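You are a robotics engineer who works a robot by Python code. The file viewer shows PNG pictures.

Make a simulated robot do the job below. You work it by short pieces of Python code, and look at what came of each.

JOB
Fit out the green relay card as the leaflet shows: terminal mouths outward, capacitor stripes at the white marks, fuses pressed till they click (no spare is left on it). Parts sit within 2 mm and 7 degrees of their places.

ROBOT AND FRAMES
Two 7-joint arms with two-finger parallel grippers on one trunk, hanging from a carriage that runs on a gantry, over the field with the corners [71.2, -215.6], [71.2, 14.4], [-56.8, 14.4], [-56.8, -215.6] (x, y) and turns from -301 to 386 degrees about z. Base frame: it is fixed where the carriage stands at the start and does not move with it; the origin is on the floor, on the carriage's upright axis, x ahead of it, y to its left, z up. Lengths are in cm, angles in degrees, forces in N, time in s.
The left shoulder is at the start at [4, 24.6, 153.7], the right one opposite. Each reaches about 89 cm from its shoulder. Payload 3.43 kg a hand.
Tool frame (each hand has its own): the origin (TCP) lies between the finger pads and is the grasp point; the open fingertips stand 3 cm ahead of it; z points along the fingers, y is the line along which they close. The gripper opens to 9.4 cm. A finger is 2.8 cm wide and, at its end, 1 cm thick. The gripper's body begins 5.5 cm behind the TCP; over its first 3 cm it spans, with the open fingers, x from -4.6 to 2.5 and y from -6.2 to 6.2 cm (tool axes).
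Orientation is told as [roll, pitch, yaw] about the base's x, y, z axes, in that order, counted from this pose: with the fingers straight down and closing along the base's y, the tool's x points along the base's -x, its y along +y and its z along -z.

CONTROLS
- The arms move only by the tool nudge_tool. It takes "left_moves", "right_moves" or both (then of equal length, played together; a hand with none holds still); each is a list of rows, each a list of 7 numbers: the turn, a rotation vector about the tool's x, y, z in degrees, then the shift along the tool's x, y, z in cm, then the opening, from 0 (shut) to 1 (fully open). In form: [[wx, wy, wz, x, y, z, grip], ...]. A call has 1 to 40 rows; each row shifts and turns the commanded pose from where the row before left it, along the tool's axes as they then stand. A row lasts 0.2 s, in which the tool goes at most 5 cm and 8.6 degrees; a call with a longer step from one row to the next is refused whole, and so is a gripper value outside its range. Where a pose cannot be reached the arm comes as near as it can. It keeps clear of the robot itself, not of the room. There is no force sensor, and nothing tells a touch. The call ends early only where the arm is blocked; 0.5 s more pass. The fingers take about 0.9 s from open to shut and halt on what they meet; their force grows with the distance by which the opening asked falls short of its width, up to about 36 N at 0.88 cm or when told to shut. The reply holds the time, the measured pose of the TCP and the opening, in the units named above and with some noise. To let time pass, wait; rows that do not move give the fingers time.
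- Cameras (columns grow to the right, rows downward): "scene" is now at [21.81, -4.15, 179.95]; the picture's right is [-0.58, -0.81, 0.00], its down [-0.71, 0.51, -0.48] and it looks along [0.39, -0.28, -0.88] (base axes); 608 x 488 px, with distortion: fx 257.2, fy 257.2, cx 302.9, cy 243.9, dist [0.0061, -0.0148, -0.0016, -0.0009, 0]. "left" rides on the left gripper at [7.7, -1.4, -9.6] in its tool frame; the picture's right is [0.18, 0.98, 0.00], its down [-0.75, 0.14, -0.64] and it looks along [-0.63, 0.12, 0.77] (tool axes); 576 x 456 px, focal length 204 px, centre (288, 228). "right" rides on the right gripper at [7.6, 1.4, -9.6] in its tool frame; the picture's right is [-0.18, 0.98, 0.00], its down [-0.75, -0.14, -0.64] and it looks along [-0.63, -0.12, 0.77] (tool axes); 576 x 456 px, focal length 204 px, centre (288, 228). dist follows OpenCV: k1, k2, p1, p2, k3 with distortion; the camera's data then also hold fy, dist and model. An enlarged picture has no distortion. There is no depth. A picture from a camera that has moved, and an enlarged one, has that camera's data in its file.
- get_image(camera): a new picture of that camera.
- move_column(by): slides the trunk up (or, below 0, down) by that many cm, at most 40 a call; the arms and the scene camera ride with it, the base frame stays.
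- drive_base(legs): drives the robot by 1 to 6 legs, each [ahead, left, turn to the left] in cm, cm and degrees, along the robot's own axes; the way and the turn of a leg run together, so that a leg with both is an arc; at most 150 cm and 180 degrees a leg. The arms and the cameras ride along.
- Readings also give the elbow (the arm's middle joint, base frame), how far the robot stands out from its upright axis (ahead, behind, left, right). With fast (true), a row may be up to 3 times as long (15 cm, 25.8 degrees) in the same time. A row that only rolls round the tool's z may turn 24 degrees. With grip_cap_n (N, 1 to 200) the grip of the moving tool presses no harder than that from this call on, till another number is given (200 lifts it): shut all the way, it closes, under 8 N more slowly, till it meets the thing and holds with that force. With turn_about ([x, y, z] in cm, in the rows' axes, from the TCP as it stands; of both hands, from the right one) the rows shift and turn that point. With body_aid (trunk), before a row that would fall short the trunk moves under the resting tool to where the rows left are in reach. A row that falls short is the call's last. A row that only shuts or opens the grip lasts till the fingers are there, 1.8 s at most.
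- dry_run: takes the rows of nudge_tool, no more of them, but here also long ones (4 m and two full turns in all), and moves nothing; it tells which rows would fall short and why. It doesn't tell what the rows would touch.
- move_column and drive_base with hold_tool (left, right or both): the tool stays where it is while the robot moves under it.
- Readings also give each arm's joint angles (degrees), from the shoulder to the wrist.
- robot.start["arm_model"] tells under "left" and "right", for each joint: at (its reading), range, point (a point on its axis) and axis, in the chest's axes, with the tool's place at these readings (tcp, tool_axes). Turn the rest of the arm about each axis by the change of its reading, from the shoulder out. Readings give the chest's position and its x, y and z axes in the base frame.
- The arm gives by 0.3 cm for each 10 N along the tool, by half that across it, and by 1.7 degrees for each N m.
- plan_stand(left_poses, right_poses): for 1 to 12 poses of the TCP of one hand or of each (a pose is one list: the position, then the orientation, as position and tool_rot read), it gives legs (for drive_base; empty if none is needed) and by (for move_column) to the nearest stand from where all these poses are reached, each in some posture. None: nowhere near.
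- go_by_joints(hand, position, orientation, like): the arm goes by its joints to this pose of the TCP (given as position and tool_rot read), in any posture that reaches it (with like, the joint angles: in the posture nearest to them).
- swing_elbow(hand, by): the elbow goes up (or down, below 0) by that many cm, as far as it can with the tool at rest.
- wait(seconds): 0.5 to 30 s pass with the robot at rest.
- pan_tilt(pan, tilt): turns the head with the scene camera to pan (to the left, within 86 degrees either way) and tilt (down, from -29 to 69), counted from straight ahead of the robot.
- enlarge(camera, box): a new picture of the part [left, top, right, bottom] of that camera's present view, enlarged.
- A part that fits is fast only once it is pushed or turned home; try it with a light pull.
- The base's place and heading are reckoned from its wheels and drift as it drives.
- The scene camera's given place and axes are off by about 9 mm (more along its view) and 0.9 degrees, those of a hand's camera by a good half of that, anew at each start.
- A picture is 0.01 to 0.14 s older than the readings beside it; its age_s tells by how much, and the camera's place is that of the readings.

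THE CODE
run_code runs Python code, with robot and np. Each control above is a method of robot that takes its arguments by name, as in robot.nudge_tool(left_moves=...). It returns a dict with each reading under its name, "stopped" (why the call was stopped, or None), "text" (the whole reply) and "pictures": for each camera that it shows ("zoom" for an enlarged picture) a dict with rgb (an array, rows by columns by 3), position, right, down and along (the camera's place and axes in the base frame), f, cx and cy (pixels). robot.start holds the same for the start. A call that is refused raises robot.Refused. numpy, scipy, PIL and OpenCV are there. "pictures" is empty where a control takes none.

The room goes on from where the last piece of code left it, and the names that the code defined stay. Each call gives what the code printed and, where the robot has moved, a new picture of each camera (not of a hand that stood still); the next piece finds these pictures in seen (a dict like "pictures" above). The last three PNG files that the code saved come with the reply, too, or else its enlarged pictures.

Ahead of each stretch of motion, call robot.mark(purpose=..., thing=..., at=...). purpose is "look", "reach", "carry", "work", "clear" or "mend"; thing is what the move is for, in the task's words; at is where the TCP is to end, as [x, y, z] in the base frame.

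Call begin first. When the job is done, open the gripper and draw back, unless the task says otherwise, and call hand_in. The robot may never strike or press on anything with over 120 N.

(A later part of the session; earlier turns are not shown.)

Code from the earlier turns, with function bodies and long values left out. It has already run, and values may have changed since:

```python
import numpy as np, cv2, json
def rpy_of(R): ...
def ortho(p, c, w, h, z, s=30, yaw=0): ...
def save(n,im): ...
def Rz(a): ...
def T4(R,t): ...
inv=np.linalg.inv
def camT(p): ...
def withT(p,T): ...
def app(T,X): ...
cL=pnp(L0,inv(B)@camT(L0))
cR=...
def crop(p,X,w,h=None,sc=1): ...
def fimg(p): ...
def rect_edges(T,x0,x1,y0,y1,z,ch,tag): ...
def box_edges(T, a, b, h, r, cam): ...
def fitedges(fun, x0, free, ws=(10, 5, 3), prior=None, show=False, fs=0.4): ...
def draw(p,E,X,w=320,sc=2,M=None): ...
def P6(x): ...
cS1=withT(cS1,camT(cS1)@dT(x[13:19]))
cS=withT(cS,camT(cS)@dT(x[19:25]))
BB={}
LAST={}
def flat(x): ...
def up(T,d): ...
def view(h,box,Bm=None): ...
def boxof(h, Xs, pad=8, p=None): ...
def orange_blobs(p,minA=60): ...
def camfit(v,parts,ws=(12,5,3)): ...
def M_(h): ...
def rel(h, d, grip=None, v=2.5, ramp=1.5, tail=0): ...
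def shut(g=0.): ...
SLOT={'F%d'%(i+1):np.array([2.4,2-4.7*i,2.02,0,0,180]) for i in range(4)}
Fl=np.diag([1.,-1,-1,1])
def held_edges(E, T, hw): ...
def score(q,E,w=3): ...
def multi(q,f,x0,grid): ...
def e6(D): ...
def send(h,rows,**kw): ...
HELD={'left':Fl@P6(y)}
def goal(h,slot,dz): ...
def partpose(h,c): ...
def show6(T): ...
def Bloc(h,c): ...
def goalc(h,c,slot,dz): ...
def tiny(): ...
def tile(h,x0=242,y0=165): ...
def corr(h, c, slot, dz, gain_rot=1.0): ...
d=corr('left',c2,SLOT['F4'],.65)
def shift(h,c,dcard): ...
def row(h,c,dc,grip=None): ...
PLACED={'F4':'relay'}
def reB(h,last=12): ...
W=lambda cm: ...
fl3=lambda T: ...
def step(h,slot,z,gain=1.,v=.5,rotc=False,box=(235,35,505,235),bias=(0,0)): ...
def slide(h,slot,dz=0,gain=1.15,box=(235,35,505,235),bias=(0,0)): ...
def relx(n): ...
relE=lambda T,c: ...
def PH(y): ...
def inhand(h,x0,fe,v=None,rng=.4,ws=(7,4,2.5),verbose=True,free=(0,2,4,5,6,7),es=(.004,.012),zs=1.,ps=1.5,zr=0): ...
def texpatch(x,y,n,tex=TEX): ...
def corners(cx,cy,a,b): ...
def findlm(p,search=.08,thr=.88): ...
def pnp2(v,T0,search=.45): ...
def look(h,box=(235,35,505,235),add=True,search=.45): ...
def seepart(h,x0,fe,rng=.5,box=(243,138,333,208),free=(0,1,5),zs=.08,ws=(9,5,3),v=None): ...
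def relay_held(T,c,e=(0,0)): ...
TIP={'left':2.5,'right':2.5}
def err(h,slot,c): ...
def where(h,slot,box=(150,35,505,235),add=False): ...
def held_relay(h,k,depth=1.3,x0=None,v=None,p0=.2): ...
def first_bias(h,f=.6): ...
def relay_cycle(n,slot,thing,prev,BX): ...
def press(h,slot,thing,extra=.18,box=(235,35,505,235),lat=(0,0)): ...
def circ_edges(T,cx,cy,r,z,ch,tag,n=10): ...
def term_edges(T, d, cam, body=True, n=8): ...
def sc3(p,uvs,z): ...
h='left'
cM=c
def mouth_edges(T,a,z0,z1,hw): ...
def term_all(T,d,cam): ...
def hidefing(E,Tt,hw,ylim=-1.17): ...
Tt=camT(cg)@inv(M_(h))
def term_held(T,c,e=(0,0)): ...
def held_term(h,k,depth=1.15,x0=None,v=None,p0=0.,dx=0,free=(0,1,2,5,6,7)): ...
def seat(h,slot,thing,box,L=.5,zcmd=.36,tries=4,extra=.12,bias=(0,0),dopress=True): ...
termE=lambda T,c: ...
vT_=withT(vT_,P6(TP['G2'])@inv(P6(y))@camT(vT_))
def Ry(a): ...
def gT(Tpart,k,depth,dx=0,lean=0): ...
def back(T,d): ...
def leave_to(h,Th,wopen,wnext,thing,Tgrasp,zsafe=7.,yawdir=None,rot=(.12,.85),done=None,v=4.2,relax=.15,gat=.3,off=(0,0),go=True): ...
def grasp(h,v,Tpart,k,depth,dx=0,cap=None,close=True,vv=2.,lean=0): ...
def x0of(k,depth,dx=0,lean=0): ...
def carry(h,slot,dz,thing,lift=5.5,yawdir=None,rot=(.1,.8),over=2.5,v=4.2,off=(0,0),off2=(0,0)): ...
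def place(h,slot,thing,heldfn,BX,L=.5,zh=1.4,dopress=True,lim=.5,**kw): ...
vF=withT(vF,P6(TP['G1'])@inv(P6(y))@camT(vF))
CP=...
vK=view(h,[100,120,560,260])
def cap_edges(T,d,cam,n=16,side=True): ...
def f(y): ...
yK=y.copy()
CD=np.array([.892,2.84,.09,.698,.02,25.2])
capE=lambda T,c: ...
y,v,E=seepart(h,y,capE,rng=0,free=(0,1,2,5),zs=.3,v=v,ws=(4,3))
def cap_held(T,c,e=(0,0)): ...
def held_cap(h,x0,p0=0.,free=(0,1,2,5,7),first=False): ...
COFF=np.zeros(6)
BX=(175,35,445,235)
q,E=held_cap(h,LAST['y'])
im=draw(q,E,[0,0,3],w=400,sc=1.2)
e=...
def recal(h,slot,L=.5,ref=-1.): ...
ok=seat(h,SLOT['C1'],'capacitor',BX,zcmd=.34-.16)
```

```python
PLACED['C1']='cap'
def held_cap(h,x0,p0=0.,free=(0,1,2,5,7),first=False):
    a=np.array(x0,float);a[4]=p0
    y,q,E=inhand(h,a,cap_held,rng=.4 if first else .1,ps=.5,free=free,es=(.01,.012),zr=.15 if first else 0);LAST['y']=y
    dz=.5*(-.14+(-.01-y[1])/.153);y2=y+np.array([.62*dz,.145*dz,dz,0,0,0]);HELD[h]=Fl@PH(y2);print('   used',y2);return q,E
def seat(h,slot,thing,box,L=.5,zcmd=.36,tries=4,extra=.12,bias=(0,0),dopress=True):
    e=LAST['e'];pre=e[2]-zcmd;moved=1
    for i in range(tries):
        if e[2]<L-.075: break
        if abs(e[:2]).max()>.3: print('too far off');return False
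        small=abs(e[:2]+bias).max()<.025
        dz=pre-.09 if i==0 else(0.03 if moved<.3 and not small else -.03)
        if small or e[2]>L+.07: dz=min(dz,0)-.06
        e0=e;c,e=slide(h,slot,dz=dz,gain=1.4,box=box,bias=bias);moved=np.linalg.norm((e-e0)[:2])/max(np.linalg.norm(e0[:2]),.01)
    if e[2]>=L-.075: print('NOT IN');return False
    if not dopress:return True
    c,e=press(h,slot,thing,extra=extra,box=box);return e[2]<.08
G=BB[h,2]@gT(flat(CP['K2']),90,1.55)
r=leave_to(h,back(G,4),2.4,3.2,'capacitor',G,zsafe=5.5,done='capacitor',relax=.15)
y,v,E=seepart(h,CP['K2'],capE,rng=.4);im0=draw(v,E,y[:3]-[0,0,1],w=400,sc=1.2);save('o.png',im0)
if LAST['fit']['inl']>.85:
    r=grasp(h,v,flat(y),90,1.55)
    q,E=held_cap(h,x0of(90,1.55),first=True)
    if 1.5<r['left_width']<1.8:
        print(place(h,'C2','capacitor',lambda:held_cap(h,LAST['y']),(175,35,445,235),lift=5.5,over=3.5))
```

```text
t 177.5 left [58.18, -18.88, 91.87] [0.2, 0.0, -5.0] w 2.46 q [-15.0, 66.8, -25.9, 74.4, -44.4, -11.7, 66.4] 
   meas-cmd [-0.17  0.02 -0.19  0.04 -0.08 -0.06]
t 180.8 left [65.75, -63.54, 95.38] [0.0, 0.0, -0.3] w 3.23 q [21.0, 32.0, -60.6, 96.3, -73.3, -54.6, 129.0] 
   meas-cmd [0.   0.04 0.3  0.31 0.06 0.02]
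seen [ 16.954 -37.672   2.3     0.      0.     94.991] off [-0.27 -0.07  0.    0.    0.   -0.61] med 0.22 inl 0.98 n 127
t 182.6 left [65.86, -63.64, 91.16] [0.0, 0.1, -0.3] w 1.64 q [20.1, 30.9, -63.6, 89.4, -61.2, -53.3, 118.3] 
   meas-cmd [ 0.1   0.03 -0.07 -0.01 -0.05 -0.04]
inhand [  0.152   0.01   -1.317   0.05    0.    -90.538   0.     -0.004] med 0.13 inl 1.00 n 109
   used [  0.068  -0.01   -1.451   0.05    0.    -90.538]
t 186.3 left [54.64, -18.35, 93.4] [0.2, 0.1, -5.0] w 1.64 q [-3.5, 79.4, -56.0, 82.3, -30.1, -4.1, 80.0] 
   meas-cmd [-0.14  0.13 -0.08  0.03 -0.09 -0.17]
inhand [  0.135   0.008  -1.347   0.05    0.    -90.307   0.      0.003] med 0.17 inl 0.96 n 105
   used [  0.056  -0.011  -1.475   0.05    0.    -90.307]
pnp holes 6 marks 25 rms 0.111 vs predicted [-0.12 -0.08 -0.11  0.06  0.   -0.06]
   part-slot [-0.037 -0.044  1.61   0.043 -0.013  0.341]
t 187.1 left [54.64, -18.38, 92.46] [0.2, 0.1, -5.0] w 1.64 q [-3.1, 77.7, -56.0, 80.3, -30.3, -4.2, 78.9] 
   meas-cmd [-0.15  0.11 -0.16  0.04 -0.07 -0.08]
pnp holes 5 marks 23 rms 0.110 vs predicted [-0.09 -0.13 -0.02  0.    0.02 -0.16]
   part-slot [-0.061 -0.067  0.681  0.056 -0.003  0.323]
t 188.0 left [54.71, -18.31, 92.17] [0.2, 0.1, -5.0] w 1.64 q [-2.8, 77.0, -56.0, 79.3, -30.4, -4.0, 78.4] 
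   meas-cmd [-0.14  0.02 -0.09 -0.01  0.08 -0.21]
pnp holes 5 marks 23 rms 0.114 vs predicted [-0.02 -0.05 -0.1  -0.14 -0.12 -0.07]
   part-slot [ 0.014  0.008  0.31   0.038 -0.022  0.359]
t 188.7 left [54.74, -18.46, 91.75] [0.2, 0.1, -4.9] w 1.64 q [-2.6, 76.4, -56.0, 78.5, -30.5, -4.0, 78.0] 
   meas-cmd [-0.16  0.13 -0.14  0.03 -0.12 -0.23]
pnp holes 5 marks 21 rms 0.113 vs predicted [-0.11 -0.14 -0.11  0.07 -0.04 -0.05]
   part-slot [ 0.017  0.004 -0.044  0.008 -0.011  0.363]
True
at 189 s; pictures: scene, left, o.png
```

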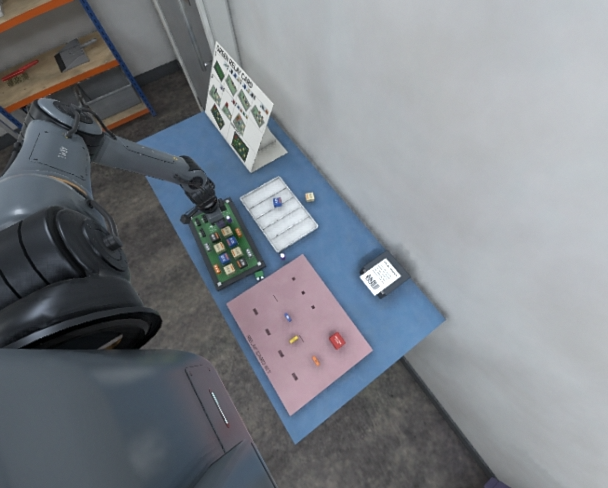

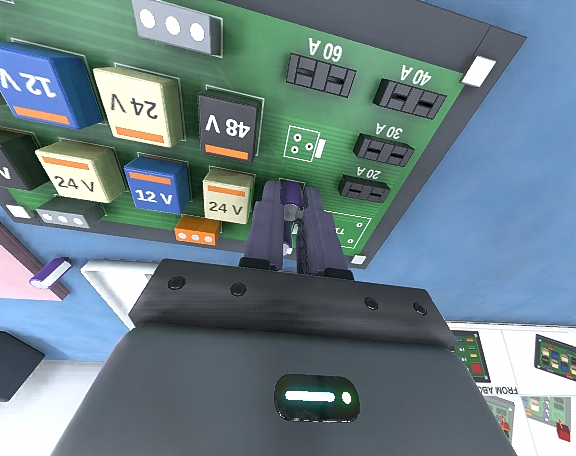

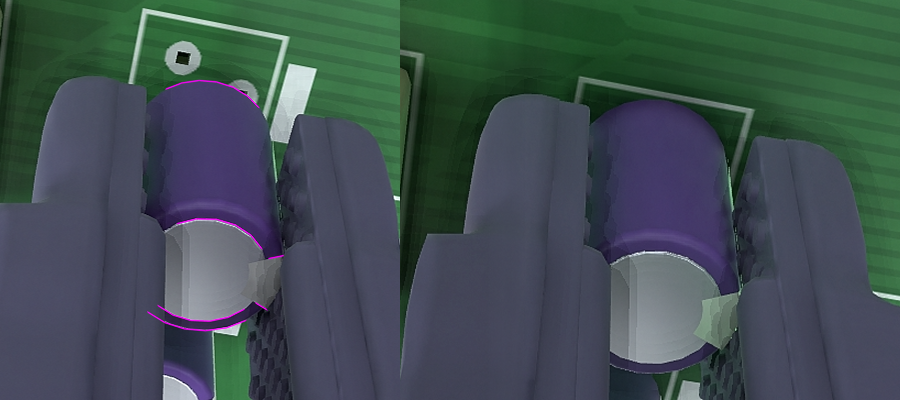

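```python
PLACED['C2']='cap';cH1=LAST['c']
q=withT(vK,T4(np.eye(3),yK[6:9]+[0,0,.07])@camT(vK))
best_=max((score(q,{k:e_ for k,e_ in capE(P6(np.r_[CP['K3'][:5],a]),q['position']).items() if k[0]=='r'},2),a) for a in range(100,140));print(best_)
CP['K3'][5]=best_[1]
G=BB[h,2]@gT(flat(CP['K3']),90,1.4);print(fl3(G),rpy_of(G[:3,:3]))
r=leave_to(h,back(G,3.5),2.4,3.2,'capacitor',G,zsafe=5.5,done='capacitor',relax=.12)
y,v,E=seepart(h,CP['K3'],capE,rng=.4);y,v,E=seepart(h,y,capE,rng=0,free=(0,1,2,5),zs=.3,v=v,ws=(4,3))
save('o.png',np.hstack([draw(v,E,y[:3]-[0,0,1],w=400,sc=1.2),crop(cH1,[-5.6,6.45,1],600,400,1.4),crop(cH1,[-2.6,11.6,1],500,400,1.4)]))
```

```text
(np.float64(86.2728879605453), 112)
[67.2, -42.6, 90.7] [ 0.     0.    16.401]
t 189.7 left [54.74, -18.46, 91.74] [0.2, 0.1, -4.9] w 2.44 q [-2.6, 76.4, -56.0, 78.5, -30.5, -3.9, 78.0] 
   meas-cmd [-0.16  0.13 -0.14  0.03 -0.11 -0.1 ]
t 192.2 left [67.24, -42.49, 94.36] [0.1, 0.0, 16.3] w 3.23 q [14.2, 56.3, -52.1, 94.6, -57.4, -35.1, 119.6] 
   meas-cmd [-0.08  0.    0.21 -0.03  0.13 -0.15]
seen [ 16.291 -16.486   1.53    0.      0.    113.231] off [-0.11  0.04  0.    0.    0.    1.23] med 0.21 inl 0.98 n 127
seen [ 16.284 -16.49    1.547   0.      0.    113.28 ] off [-0.01 -0.    0.02  0.    0.    0.05] med 0.18 inl 0.98 n 127
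at 192 s; pictures: scene, left, o.png
```

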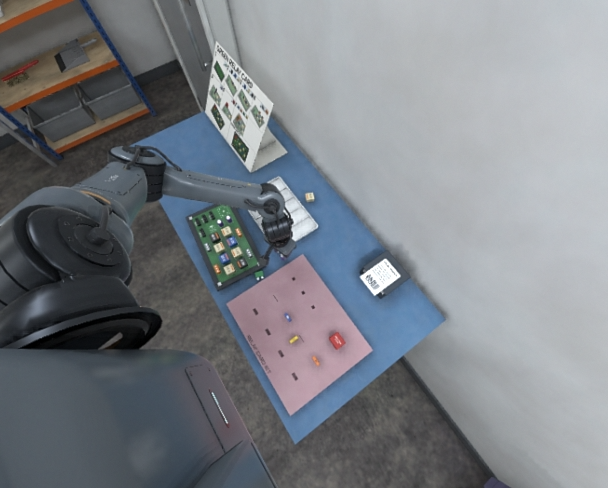

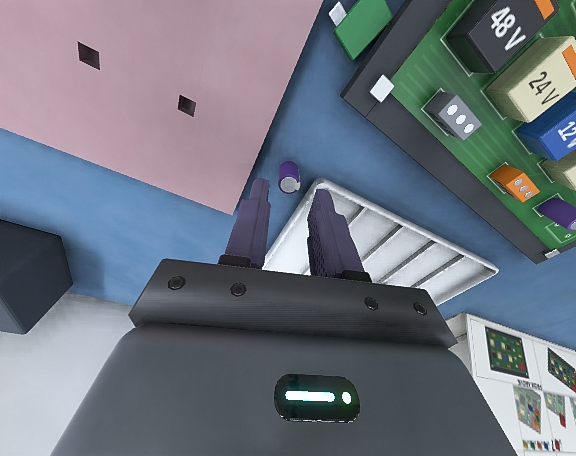

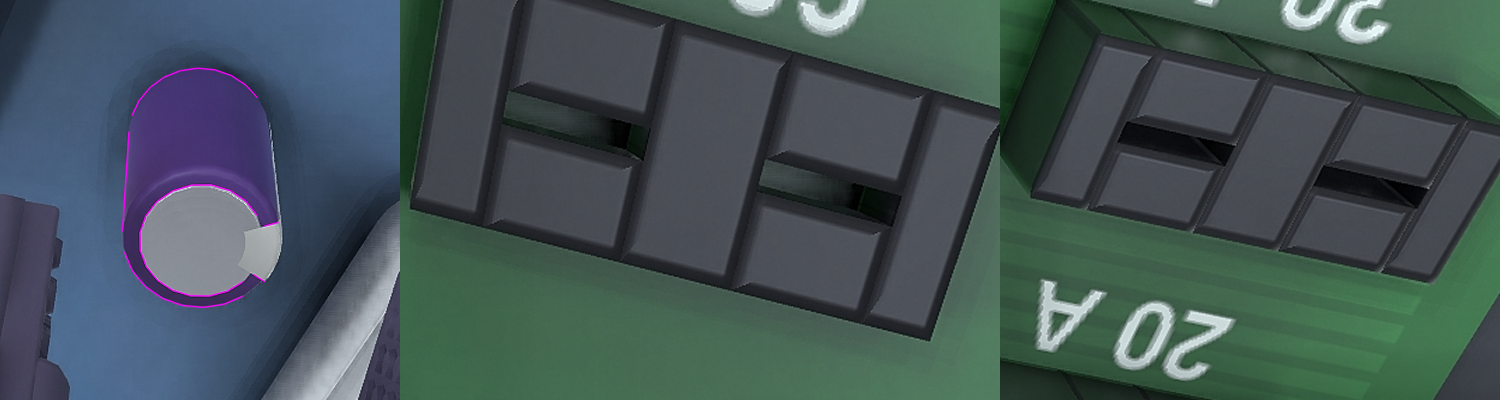

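```python
cG=look(h,box=(300,0,575,210),add=True)
r=grasp(h,v,flat(y),90,1.4,close=False)
v=view(h,[243,165,333,235]);y,v,E=seepart(h,y,lambda T,c:cap_edges(T,CD,c,side=False),rng=.3,v=v)
Tt=camT(v)@inv(M_(h));d=inv(Tt)@gT(flat(y),90,1.4);print(e6(d))
save('o.png',np.hstack([draw(v,E,y[:3]-[0,0,1],w=400,sc=1.),crop(cG,[5.3,-17.8,-1],500,400,1.)]))
```

```text
Traceback (most recent call last):
  File "code84", line 2, in <module>
    cG=look(h,box=(300,0,575,210),add=True)
  File "code53", line 44, in look
    print('pnp holes',len(c['holes']),'marks',len(c['lm']),'rms %.3f'%c['rms'],'vs predicted',e6(inv(T0)@camT(c)).round(2))
                          ~^^^^^^^^^
TypeError: 'NoneType' object is not subscriptable
at 192 s; pictures: 1241_zoom.png, 1242_zoom.png, 1243_zoom.png
```

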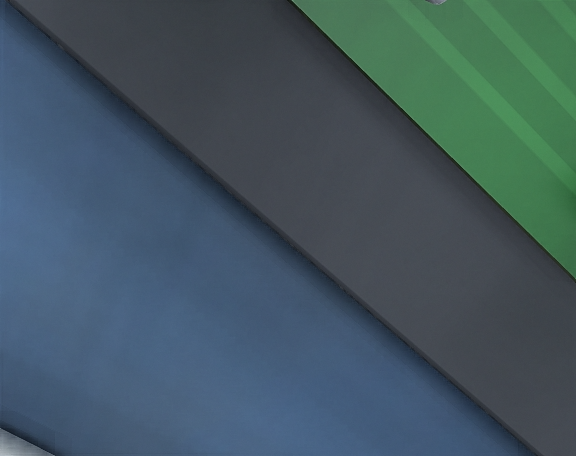

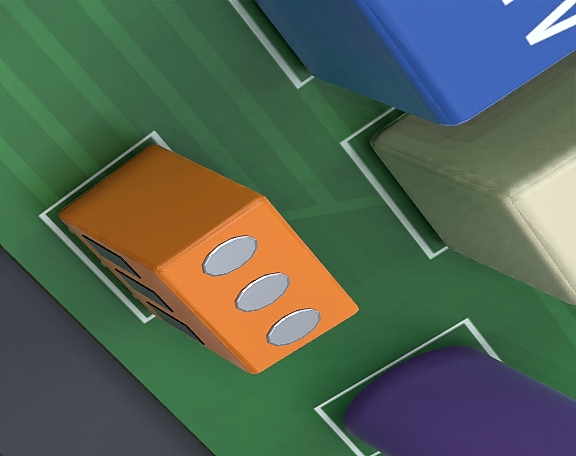

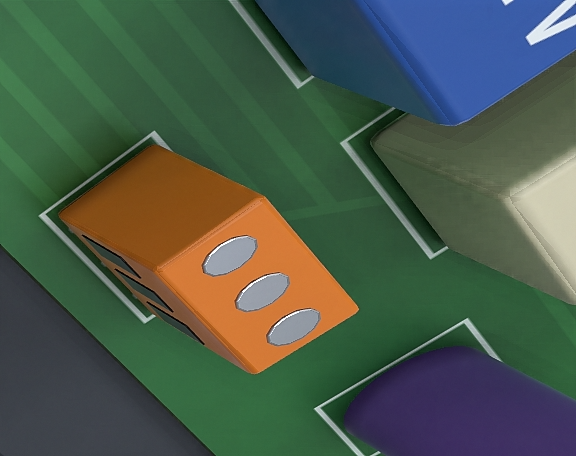

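```python
cG=view(h,[300,0,480,140]);cG=withT(cG,T4(np.eye(3),[.1,0,0])@camT(cG))
r=grasp(h,v,flat(y),90,1.4,close=False)
v=view(h,[243,165,333,235]);y,v,E=seepart(h,y,lambda T,c:cap_edges(T,CD,c,side=False),rng=.3,v=v)
Tt=camT(v)@inv(M_(h));d=inv(Tt)@gT(flat(y),90,1.4);print(e6(d))
save('o.png',np.hstack([draw(v,E,y[:3]-[0,0,1],w=400,sc=1.),crop(cG,[5.3,-17.8,-1],500,400,1.)]))
```

```text
t 193.4 left [67.02, -42.53, 90.63] [0.1, 0.3, 18.0] w 3.23 q [13.3, 52.6, -53.5, 87.5, -51.9, -34.8, 115.1] 
   meas-cmd [-0.06  0.1  -0.05 -0.12  0.13 -0.12]
seen [ 16.37  -16.456   1.547   0.      0.    113.37 ] off [0.09 0.03 0.   0.   0.   0.09] med 0.24 inl 0.92 n 136
[-0.024 -0.105  0.163  0.006 -0.037 -0.066]
at 193 s; pictures: scene, left, o.png
```

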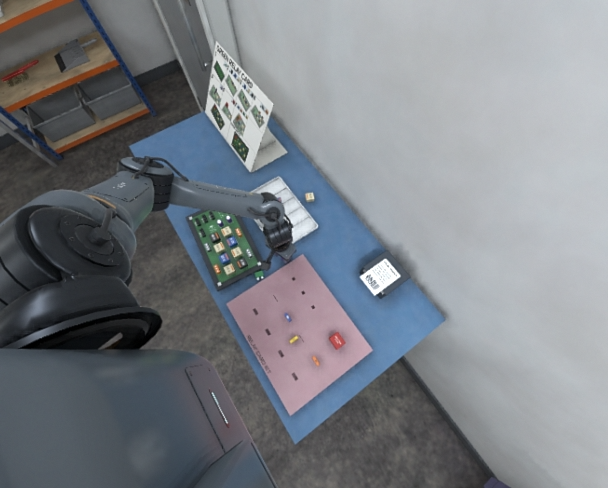

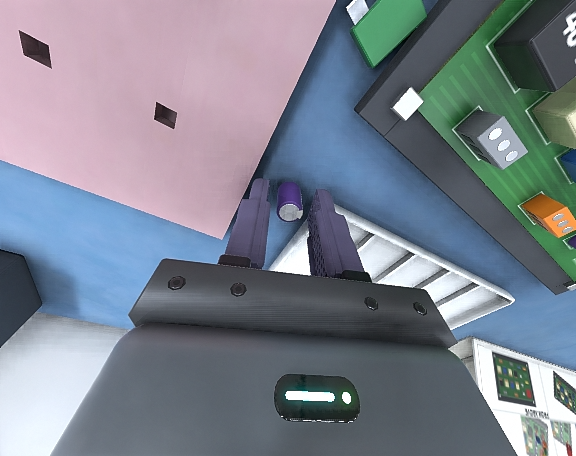

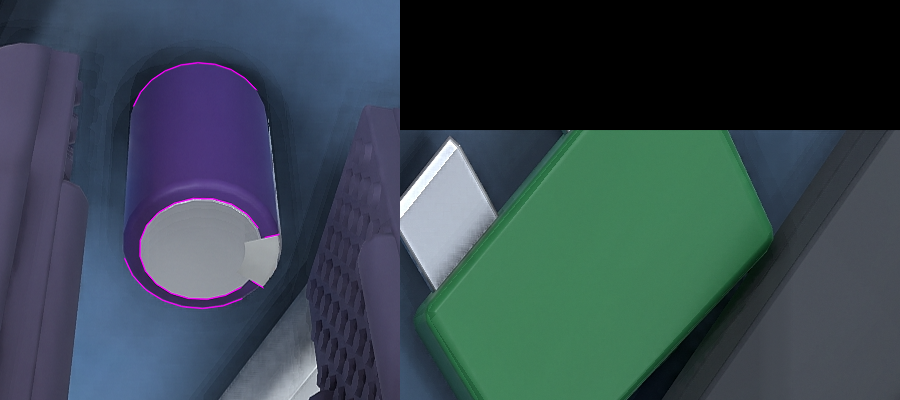

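```python
r=send(h,shut())
q,E=held_cap(h,x0of(90,1.5),first=True);q,E=held_cap(h,LAST['y'],free=(0,1,2,4,5,7));pf=LAST['y'][4]
save('o.png',draw(q,E,[0,0,3],w=400,sc=1.2))
if 1.5<r['left_width']<1.8 and abs(pf)<1.2:
    q,E=held_cap(h,LAST['y'])
    print(place(h,'C3','capacitor',lambda:held_cap(h,LAST['y']),(175,65,445,265),lift=6.2,over=3.5))
```

```text
t 194.1 left [67.01, -42.53, 90.61] [0.1, 0.3, 18.0] w 1.63 q [13.3, 52.6, -53.5, 87.5, -51.9, -34.8, 115.1] 
   meas-cmd [-0.07  0.11 -0.04 -0.11  0.12 -0.11]
inhand [ -0.002   0.009  -1.439   0.05    0.    -90.3     0.     -0.008] med 0.13 inl 1.00 n 104
   used [ -0.083  -0.01   -1.571   0.05    0.    -90.3  ]
inhand [ -0.002   0.009  -1.437   0.05   -0.111 -90.234   0.     -0.01 ] med 0.11 inl 1.00 n 103
   used [ -0.083  -0.01   -1.569   0.05   -0.111 -90.234]
inhand [ -0.002   0.009  -1.439   0.05    0.    -90.302   0.     -0.008] med 0.13 inl 1.00 n 104
   used [ -0.083  -0.01   -1.571   0.05    0.    -90.302]
t 197.0 left [50.91, -17.89, 93.41] [0.4, 0.2, -5.5] w 1.63 q [-9.1, 82.2, -57.5, 84.8, -23.2, -3.2, 80.8] 
   meas-cmd [-0.23 -0.    0.17  0.02 -0.22 -0.08]
inhand [ -0.013   0.009  -1.458   0.05    0.    -90.122   0.     -0.003] med 0.13 inl 0.96 n 103
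   used [ -0.095  -0.01   -1.592   0.05    0.    -90.122]
pnp holes 2 marks 20 rms 0.115 vs predicted [-0.03 -0.1  -0.17  0.14 -0.04 -0.02]
   part-slot [-0.058 -0.108  1.454  0.05  -0.069  0.077]
t 198.0 left [51.07, -17.87, 92.78] [0.2, 0.1, -5.2] w 1.63 q [-8.7, 80.7, -57.4, 83.0, -23.5, -3.0, 79.9] 
   meas-cmd [-0.25  0.1   0.05  0.03 -0.04 -0.12]
pnp holes 0 marks 20 rms 0.112 vs predicted [-0.09 -0.11 -0.13 -0.02 -0.04 -0.06]
   part-slot [-0.015  0.003  0.762  0.108 -0.022  0.15 ]
t 199.0 left [50.88, -17.94, 92.35] [0.4, 0.0, -5.4] w 1.63 q [-8.5, 80.0, -57.4, 82.2, -23.7, -3.0, 79.5] 
   meas-cmd [-0.15  0.06  0.08 -0.03 -0.02 -0.22]
pnp holes 0 marks 19 rms 0.090 vs predicted [-0.07 -0.04 -0.06 -0.05 -0.15 -0.01]
   part-slot [ 0.01  -0.003  0.344  0.09  -0.019  0.126]
t 199.7 left [51.09, -18.0, 91.9] [0.3, 0.0, -5.4] w 1.63 q [-8.3, 79.3, -57.4, 81.3, -23.8, -2.9, 79.0] 
   meas-cmd [-0.14  0.01  0.14  0.01 -0.   -0.31]
pnp holes 0 marks 17 rms 0.080 vs predicted [-0.    0.02 -0.09 -0.08 -0.09  0.01]
   part-slot [ 0.008  0.01  -0.019  0.095 -0.004  0.119]
True
at 200 s; pictures: scene, left, o.png
```

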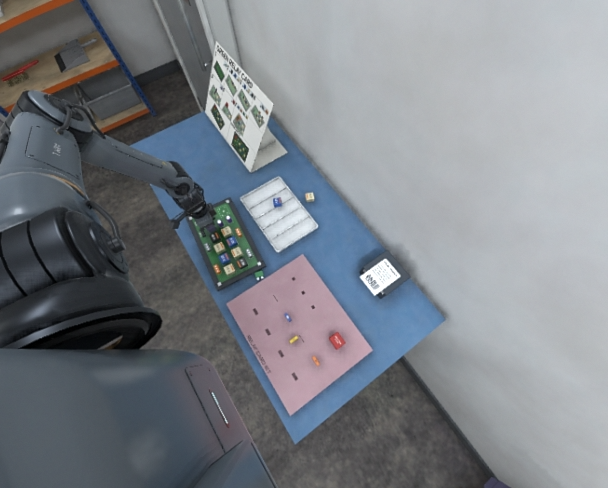

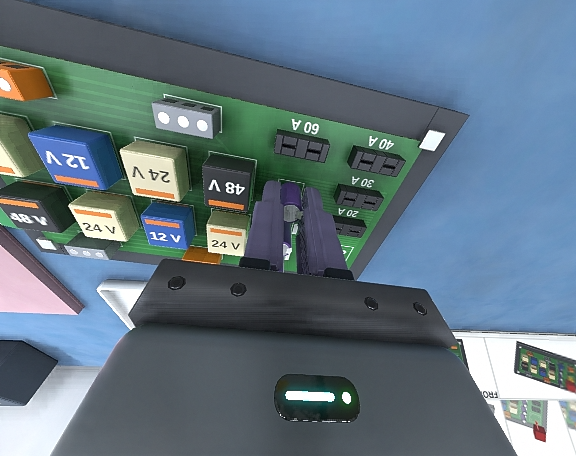

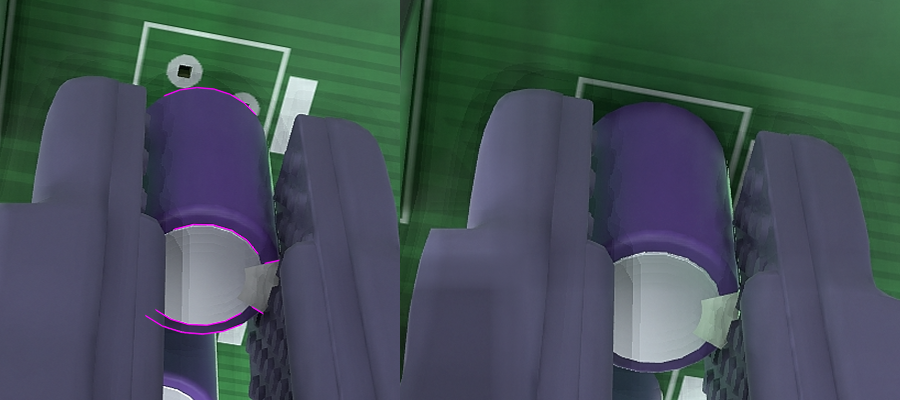

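```python
PLACED['C3']='cap';cH2=LAST['c'];reB(h)
for p in(cH1,cH2,vT_,cM,cL,cR):fimg(p)
boxE=lambda T,d,c:box_edges(T,d[0],d[1],d[2],d[3],c)
# red module
def f(y): return [(p,boxE(P6(np.r_[y[4:7],0,0,y[7]]),y[:4],p['position'])) for p in(cS,cS1,cM)]+[(vT_,boxE(P6(np.r_[y[8:10],y[6],0,0,y[7]]),y[:4],vT_['position']))]
y=np.array([1.7,2.05,3.0,.2,18.5,-50.45,2.5,5.7,18.5,-50.45])
y,inf=fitedges(f,y,range(10),ws=(14,9,5,3),prior=lambda y:np.repeat((y[3]-.2)/.05*.1,4));print('T',y,inf['med'],inf['inl']);yT=y.copy()
ims=[draw(p,E,y[4:7]-[0,0,1.2],w=300,sc=s_) for (p,E),s_ in zip(f(y),(3,3,1,.7))]
# holders: two slots each
HP={'20':(.4,11.6),'30':(-2.6,11.6),'40':(-5.6,11.6),'60':(-5.6,6.4)}
def hold_edges(cx,cy,d,cam,slots=True):
    a,b,hh,sw,sl,sy=d;T=T4(np.eye(3),[cx,cy,hh]);E=box_edges(T,a,b,hh,.04,cam)
    if slots:
        for s in(-1,1):E.update(rect_edges(T,-sw,sw,s*sy-sl,s*sy+sl,-.04,(-1,-1,-1),'s%d'%s))
    return E
def f2(y): return [(p,hold_edges(*y[6+2*i:8+2*i],y[:6],p['position'],slots=False)) for i,n in enumerate(HP) for p in((cH1,cL,cR) if n=='20' else(cH1,cH2,cL,cR))]
y=np.r_[.7,1.7,1.0,.08,.42,.8,np.ravel(list(HP.values()))]
y,inf=fitedges(f2,y,[0,1,2]+list(range(6,14)),ws=(12,6,3));print('H',y,inf['med'],inf['inl']);yH=y.copy()
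ims.append(draw(cH2,hold_edges(*y[12:14],y[:6],cH2['position']),[y[12],y[13],1],w=300,sc=.8))
save('o.png',np.vstack([np.hstack(ims),np.hstack([ortho(cH1,[-5.6,6.4],5,2,y[2],s=150),ortho(cH2,[-5.6,11.6],5,2,y[2],s=150)])]))
```

```text
B [ -5.617  52.464 -24.553  87.549]
T [  1.755   2.109   3.026   0.265  18.517 -50.572   2.459   5.795  18.605 -50.515] 0.19324297870308144 0.8103448275862069
H [ 0.603  1.702  1.093  0.08   0.42   0.8    0.464 11.602 -2.537 11.602 -5.797 11.598 -5.796  6.401] 0.28456220533121673 0.8528708133971292
at 200 s; pictures: o.png
```

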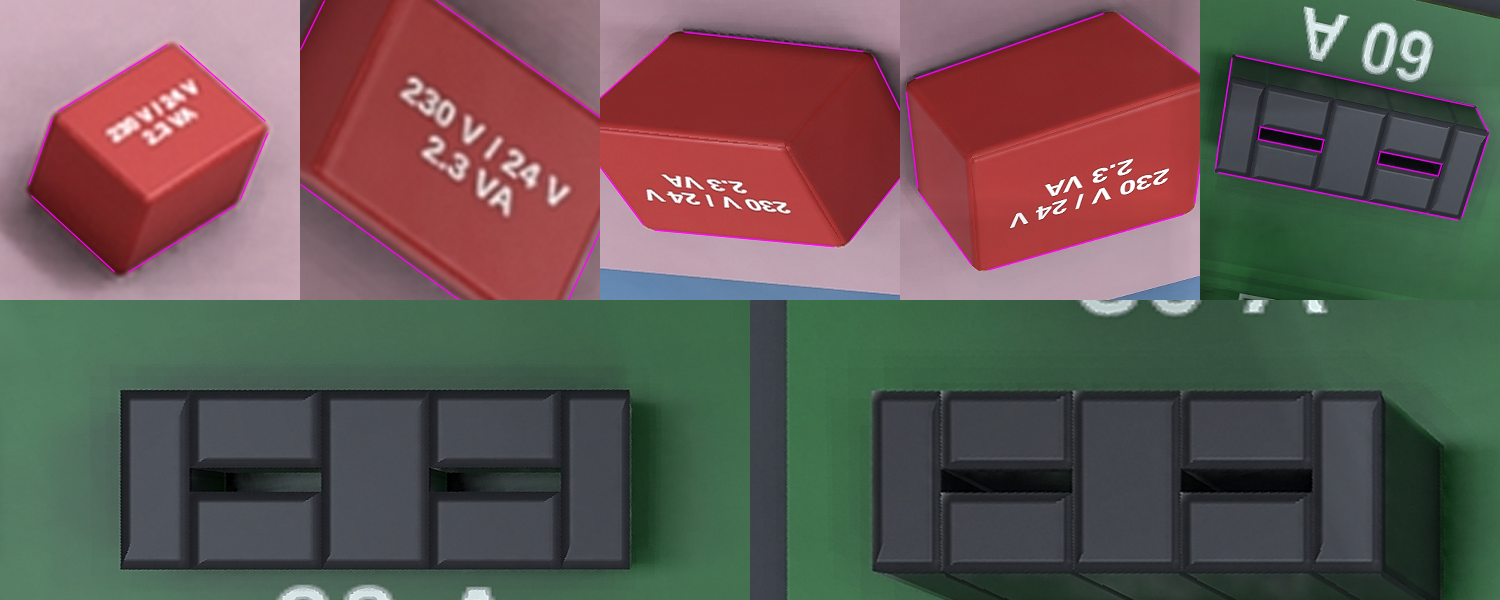

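```python
XD=np.array([1.755,2.109,3.02,.265]);XP=np.r_[yT[4:6],2.5,0,0,5.7]
G=BB[h,2]@gT(flat(XP),180,1.6);print(fl3(G),rpy_of(G[:3,:3]))
r=leave_to(h,back(G,4),2.4,5.8,'red module',G,zsafe=6,done='capacitor',relax=.12)
v=view(h,[240,125,335,225])
y,v,E=seepart(h,XP,lambda T,c:boxE(T,XD,c),rng=.5,v=v)
save('o.png',np.hstack([draw(v,E,y[:3]-[0,0,1],w=500,sc=1.1),np.vstack([ortho(cH1,[.2,11.6],5,2.5,1.1,s=100),ortho(cH1,[-2.8,11.6],5,2.5,1.1,s=100)])]))
```

```text
[65.9, -76.7, 91.4] [0.    0.    0.083]
t 200.6 left [51.09, -17.99, 91.9] [0.3, 0.0, -5.4] w 2.44 q [-8.3, 79.3, -57.4, 81.3, -23.9, -2.9, 79.0] 
   meas-cmd [-0.13  0.01  0.14  0.01  0.02 -0.19]
t 204.7 left [65.68, -76.66, 95.36] [0.1, -0.1, 0.3] w 5.74 q [35.7, 13.7, -80.7, 84.2, -74.0, -50.9, 148.1] 
   meas-cmd [-0.12 -0.13 -0.21  0.15  0.07  0.03]
seen [ 18.416 -50.493   2.5     0.      0.      5.996] off [-0.1   0.08  0.    0.    0.    0.3 ] med 0.34 inl 0.80 n 85
at 205 s; pictures: scene, left, o.png
```

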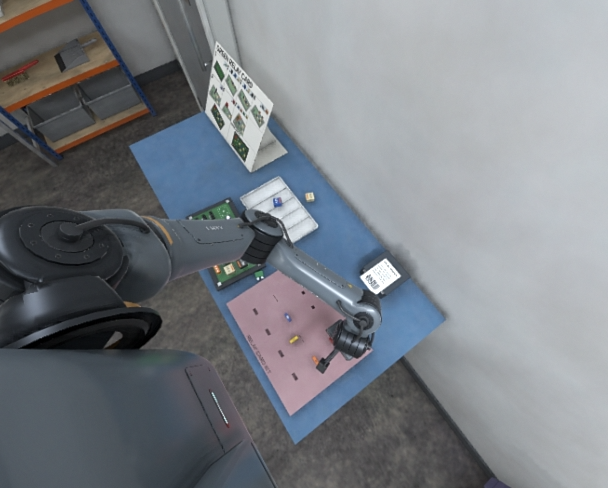

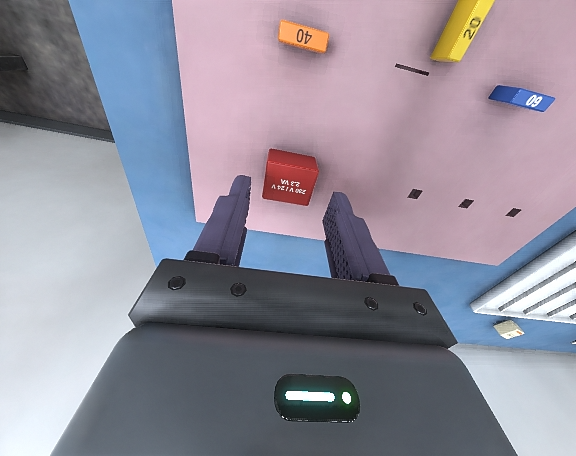

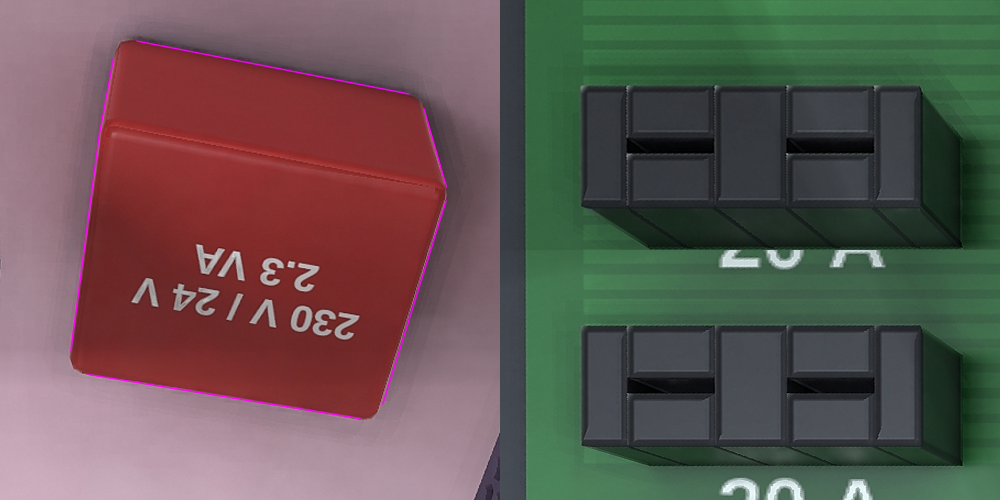

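```python
HP={'20':(0.,11.6),'30':(-2.9,11.6),'40':(-5.8,11.6),'60':(-5.8,6.4)}
vU=view(h,[270,0,565,135])
def f(y): return [(v,boxE(P6(np.r_[y[4:7],0,0,y[7]]),y[:4],v['position'])),(cM,boxE(P6(np.r_[y[8:11],0,0,y[7]]),y[:4],cM['position']))]
y2,inf=fitedges(f,np.r_[XD,y[:3],y[5],XP[:3]],[0,1,2,3,4,5,7,8,9],ws=(4,3),prior=lambda y:np.repeat([(y[3]-.2)/.05*.1,(y[2]-3.02)/.02*.1],4));print(y2,inf['med'],inf['inl'])
XD=y2[:4].copy();y=np.r_[y2[4:7],0,0,y2[7]]
r=grasp(h,v,flat(y),180,1.6)
def x_held(T,c,e=(0,0)):
    E=box_edges(T,XD[0]+e[1],XD[1]+e[1],XD[2]+e[1],XD[3],c)
    for k,(a,b,ch) in E.items():
        if k[1]==0 or(k[1]==2 and a[1]<0):E[k]=(a,b,'hide')
        elif k[1]==2 and ch is None:
            if a[2]>b[2]:a,b=b,a
            E[k]=(a+(b-a)*.1,b,ch)
        elif k[1]==1 and ch is None and a[0]<0:
            if a[1]>b[1]:a,b=b,a
            E[k]=(a+(b-a)*.1,b,ch)
    return E
def held_x(x0,first=False):
    a=np.array(x0,float);a[4]=0
    y,q,E=inhand(h,a,x_held,v=tile(h,244,162),rng=.4 if first else .1,free=(0,2,5),zr=.15 if first else 0);LAST['y']=y;HELD[h]=Fl@PH(y);return q,E
q,E=held_x(x0of(180,1.6),True)
save('o.png',draw(q,E,[0,0,2.5],w=520,sc=1.))
```

```text
[  1.74    2.09    2.981   0.225  18.405 -50.494   2.5     5.61   18.433 -50.514   2.5  ] 0.11689059424754615 0.9431818181818182
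t 206.9 left [65.81, -76.67, 91.48] [-0.2, 0.1, -0.3] w 4.11 q [34.5, 12.9, -83.6, 77.5, -63.2, -49.2, 138.1] 
   meas-cmd [ 0.08 -0.32  0.06  0.1  -0.06 -0.  ]
inhand [   0.071   -0.013   -1.385    0.05     0.    -179.983    0.       0.   ] med 0.21 inl 1.00 n 58
at 207 s; pictures: scene, left, o.png
```

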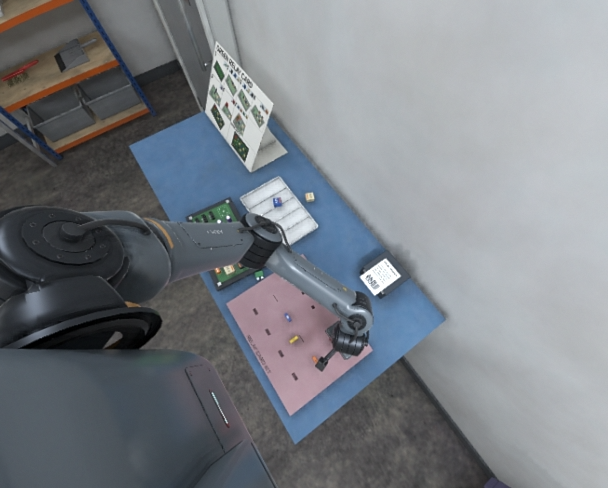

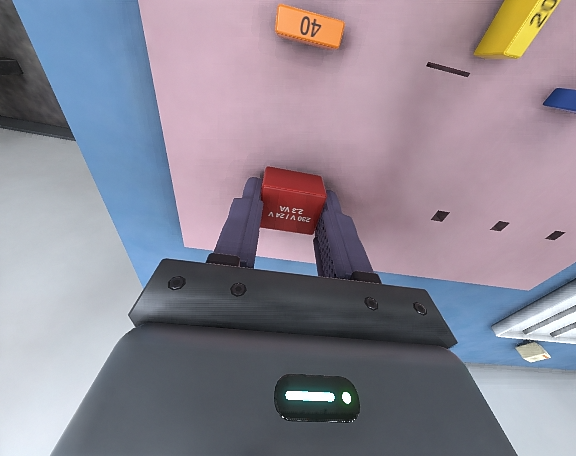

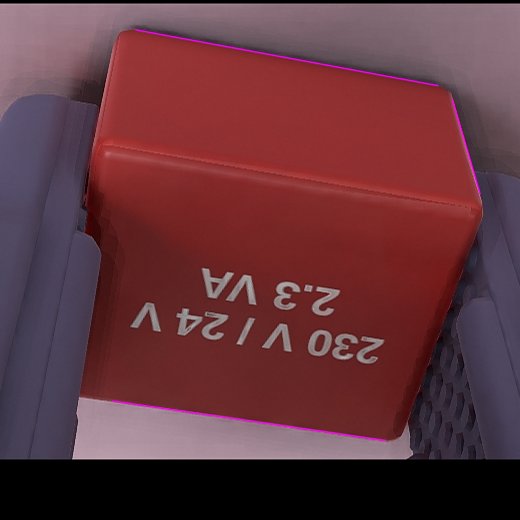

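```python
XD=np.array([1.75,2.1,3.0,.235]);SLOT['T1']=np.array([4.6,11.6,3.0,0,0,0]);TIP[h]=3.5
q,E=held_x(LAST['y'])
BX=(115,5,385,205)
r=carry(h,SLOT['T1'],1.4,'red module',lift=6.5,over=4)
q,E=held_x(LAST['y']);c,e=where(h,SLOT['T1'],box=BX,add=True);im=draw(q,E,[0,0,3],w=400,sc=.8)
if abs(e[:2]).max()<.5 and abs(e[5])<1.:
    c,e=step(h,SLOT['T1'],.72,gain=.85,box=BX,rotc=abs(e[5])>.5)
    c,e=step(h,SLOT['T1'],.36,gain=.9,v=.2,box=BX)
save('o.png',np.hstack([im,crop(LAST['c'],np.r_[3,11.6,.3],500,400,1.)]))
```

```text
inhand [   0.055   -0.013   -1.411    0.05     0.    -179.894    0.       0.   ] med 0.20 inl 0.84 n 58
t 211.5 left [58.25, -13.56, 93.62] [0.2, -0.1, -5.6] w 4.11 q [24.5, 77.1, -83.4, 70.1, -31.0, 5.1, 79.0] 
   meas-cmd [-0.21 -0.09 -0.09  0.04 -0.14 -0.27]
inhand [   0.058   -0.013   -1.429    0.05     0.    -180.029    0.       0.   ] med 0.18 inl 0.93 n 58
pnp holes 0 marks 20 rms 0.078 vs predicted [-0.07 -0.03 -0.05 -0.09 -0.03  0.05]
   part-slot [ 0.019 -0.211  1.604  0.172 -0.176 -0.03 ]
t 212.4 left [58.24, -13.27, 92.58] [0.1, -0.1, -5.5] w 4.11 q [24.1, 75.3, -83.4, 67.2, -30.6, 6.0, 78.4] 
   meas-cmd [-0.13 -0.04 -0.13 -0.04 -0.02 -0.21]
pnp holes 0 marks 20 rms 0.081 vs predicted [-0.02  0.   -0.08 -0.06 -0.11 -0.02]
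   part-slot [-0.054  0.082  0.657  0.082 -0.066  0.058]
t 213.3 left [58.13, -13.38, 92.51] [0.2, -0.2, -5.5] w 4.11 q [23.8, 75.1, -83.4, 67.1, -30.3, 6.0, 78.5] 
   meas-cmd [ 0.05 -0.1  -0.22  0.16  0.01 -0.33]
pnp holes 0 marks 20 rms 0.084 vs predicted [-0.1   0.07  0.1  -0.1  -0.01  0.06]
   part-slot [-0.06   0.042  0.503  0.085 -0.175  0.051]
at 213 s; pictures: scene, left, o.png
```

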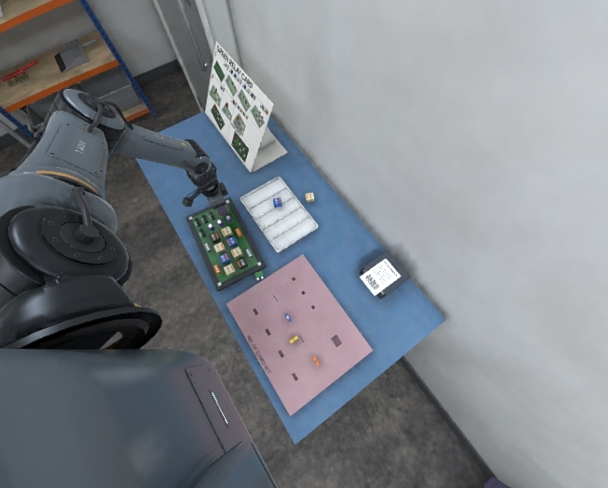

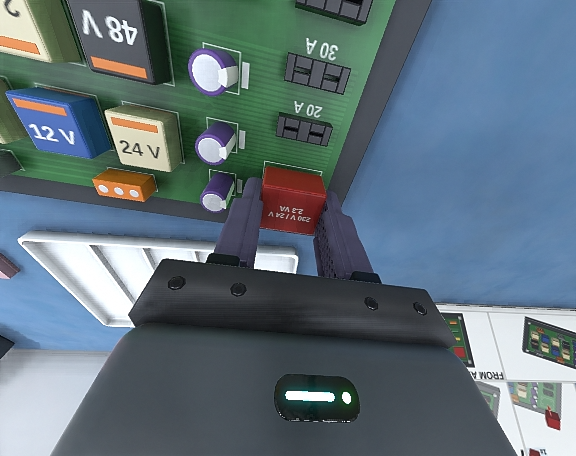

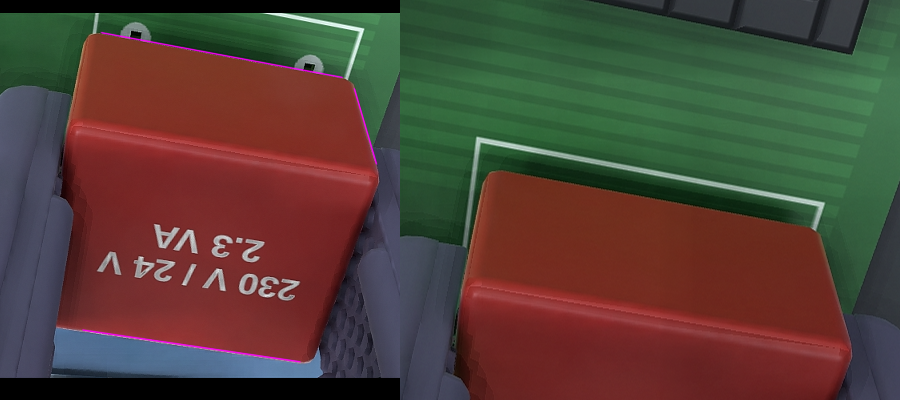

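```python
ok=seat(h,SLOT['T1'],'red module',BX);print(ok)
save('o.png',crop(LAST['c'],np.r_[3,11.6,.3],500,300,1.))
```

```text
t 214.1 left [58.19, -13.54, 92.44] [0.3, 0.0, -5.5] w 4.11 q [24.0, 75.0, -83.4, 67.2, -30.6, 5.7, 78.5] 
   meas-cmd [-0.06 -0.02 -0.16  0.07 -0.09 -0.39]
pnp holes 0 marks 20 rms 0.090 vs predicted [-0.05  0.09  0.09 -0.04 -0.19  0.08]
   part-slot [-0.038 -0.064  0.477  0.196 -0.047  0.008]
t 214.8 left [58.14, -13.38, 92.48] [0.1, 0.0, -5.6] w 4.11 q [24.0, 74.7, -83.3, 66.6, -30.8, 6.1, 78.2] 
   meas-cmd [ 0.01  0.06 -0.16  0.24 -0.08 -0.06]
pnp holes 0 marks 20 rms 0.084 vs predicted [-0.06  0.01  0.02 -0.1   0.1  -0.03]
   part-slot [ 0.012 -0.025  0.378  0.022  0.008  0.011]
t 215.5 left [58.29, -13.48, 91.97] [-0.2, 0.2, -5.5] w 4.11 q [24.0, 74.0, -83.4, 65.4, -30.8, 6.6, 77.9] 
   meas-cmd [ 0.11  0.28 -0.17  0.19 -0.06 -0.16]
pnp holes 0 marks 18 rms 0.085 vs predicted [-0.19 -0.07 -0.   -0.06  0.06 -0.07]
   part-slot [ 0.012  0.001  0.004 -0.134  0.082 -0.012]
True
at 216 s; pictures: scene, left, o.png
```

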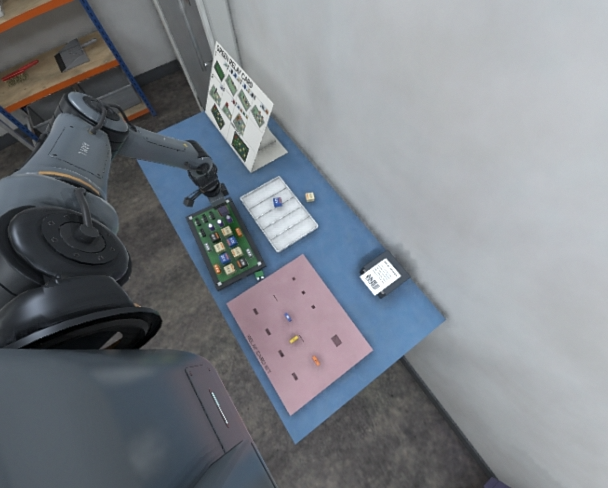

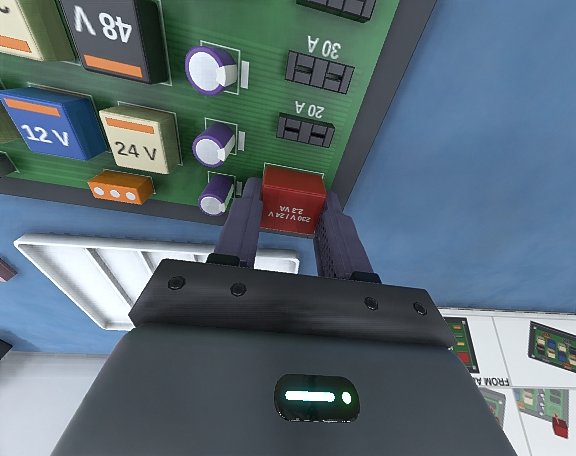

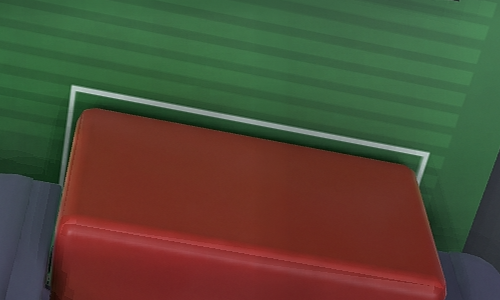

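```python
PLACED['T1']='x';cH3=LAST['c']
for p in(vU,cG,vF):fimg(p)
FPs={'60':np.array([8.0,-36.5,1.5,0,0,5.7]),'40':np.array([9.65,-52.5,1.5,0,0,5.7]),'20':np.array([6.1,-43.05,2.4,0,0,-85.])}
for n,ps in(('40',(cM,cS1,vU)),('60',(cS,cS1,vU)),('20',(cM,cS,cS1))):
    FD0=[.45,1.5,2.0,.12]
    f=lambda y:[(p,boxE(P6(y[4:10]),y[:4],p['position'])) for p in ps]
    y=np.r_[FD0,FPs[n]];g=np.arange(-.3,.31,.1)
    y[4:7]+=max((sum(score(p,E,4) for p,E in f(y+np.r_[0,0,0,0,a,b,c_,0,0,0])),a,b,c_) for a in g for b in g for c_ in((0,) if n!='20' else(-.9,-.6,-.3,0,.3)))[1:]
    y,inf=fitedges(f,y,[0,1,2,4,5,6,9]+([7,8] if n=='20' else[]),ws=(9,5,3));print(n,y,inf['med'],inf['inl']);FPs[n]=y[4:].copy()
    if n=='20':ims=[draw(p,E,y[4:7]-[0,0,1],w=300,sc=s_) for (p,E),s_ in zip(f(y),(1.1,4,4))]
ims.append(crop(vU,FPs['20'][:3]-[0,0,2],300,300,.8))
ims2=[crop(p,[5.3,-18.2,-1.3],300,300,s_) for p,s_ in((cS1,3.5),(cR,2.3),(vF,1.6),(cH3,1))]
save('o.png',np.vstack([np.hstack(ims),np.hstack(ims2)]))
```

```text
40 [  0.449   1.449   2.044   0.12    9.57  -52.389   1.597   0.      0.      5.762] 0.2375902419853213 0.7206703910614525
60 [  0.443   1.45    2.074   0.12    7.993 -36.5     1.628   0.      0.      5.814] 0.24965094680399288 0.7894736842105263
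20 [  0.448   1.431   2.121   0.12    6.54  -43.546   1.669  -0.232  -0.798 -84.422] 0.11767701023224134 0.9459459459459459
at 216 s; pictures: o.png
```

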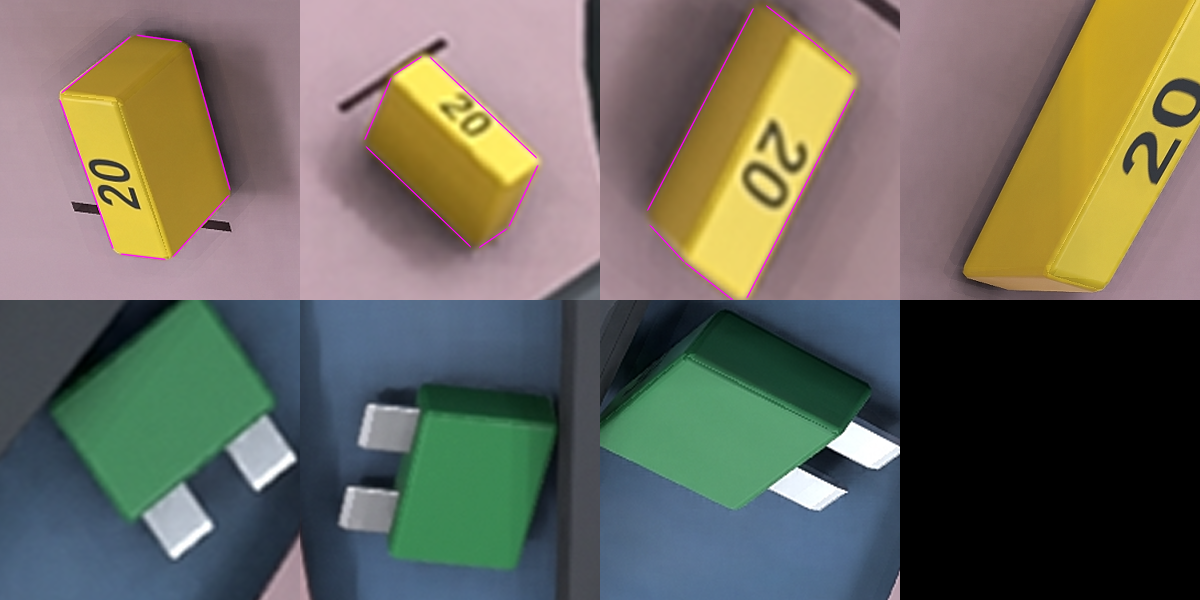

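```python
FD=np.array([.45,1.45,2.1,.12])
def blade_edges(T,d,cam,hh=2.1):
    bw,bl,by,bt=d;E={};sx=np.sign(app(inv(T),cam)[0])*bt
    for s in(-1,1):
        P=app(T,[(sx,s*by-bw,-hh-.15),(sx,s*by-bw,-hh-bl+.1),(sx,s*by+bw,-hh-.15),(sx,s*by+bw,-hh-bl+.1),(0,s*by-bw+.08,-hh-bl),(0,s*by+bw-.08,-hh-bl)])
        E['l',s,0]=(P[0],P[1],None);E['l',s,1]=(P[2],P[3],None);E['l',s,2]=(P[4],P[5],None)
    return E
def lying(y):  # top centre y[:3]; y[3]: heading of the fuse's up direction
    return T4(Rz(y[3])@np.array([[0,0,1],[0,1,0],[-1,0,0]]),y[:3])
def gE(T,bd,c):
    E=boxE(T,FD,c);E.update(blade_edges(T,bd,c));return E
f=lambda y:[(p,gE(lying(y[:4]),y[4:8],p['position'])) for p in(cS,cS1,cR)]
y=np.array([5.5,-16.75,-1.32,80,.37,1.0,.8,.04]);g=np.arange(-.4,.41,.1)
y[[0,1,3]]+=max((sum(score(p,E,3) for p,E in f(y+np.r_[a,b,0,c_,0,0,0,0])),a,b,c_) for a in g for b in g for c_ in(-3,0,3))[1:]
y,inf=fitedges(f,y,range(7),ws=(6,4,3));print(y,inf['med'],inf['inl']);yG=y.copy();BD=y[4:8].copy()
Tgf=lying(yG[:4]);print(app(Tgf,[(0,1.45,0),(0,-1.45,0),(0,1.45,-2.1),(0,-1.45,-2.1),(0,1.17,-3.1),(0,-1.17,-3.1)]))
ims=[draw(p,E,[5.3,-18.2,-1.3],w=300,sc=s_) for (p,E),s_ in zip(f(y),(3.5,3.5,2.3))]
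ims+=[ortho(cS1,[5.5,-18.5],7.5,7.5,0,s=40),ortho(cS1,[5.5,-18.5],7.5,7.5,-.5,s=40)]
save('o.png',np.hstack(ims))
```

```text
[  6.163 -16.894  -1.407  77.347   0.409   0.793   0.798   0.04 ] 0.3111678070828499 0.8379888268156425
[[  4.748 -16.577  -1.407]
 [  7.578 -17.212  -1.407]
 [  4.288 -18.626  -1.407]
 [  7.118 -19.261  -1.407]
 [  4.342 -19.663  -1.407]
 [  6.625 -20.175  -1.407]]
at 216 s; pictures: o.png
```

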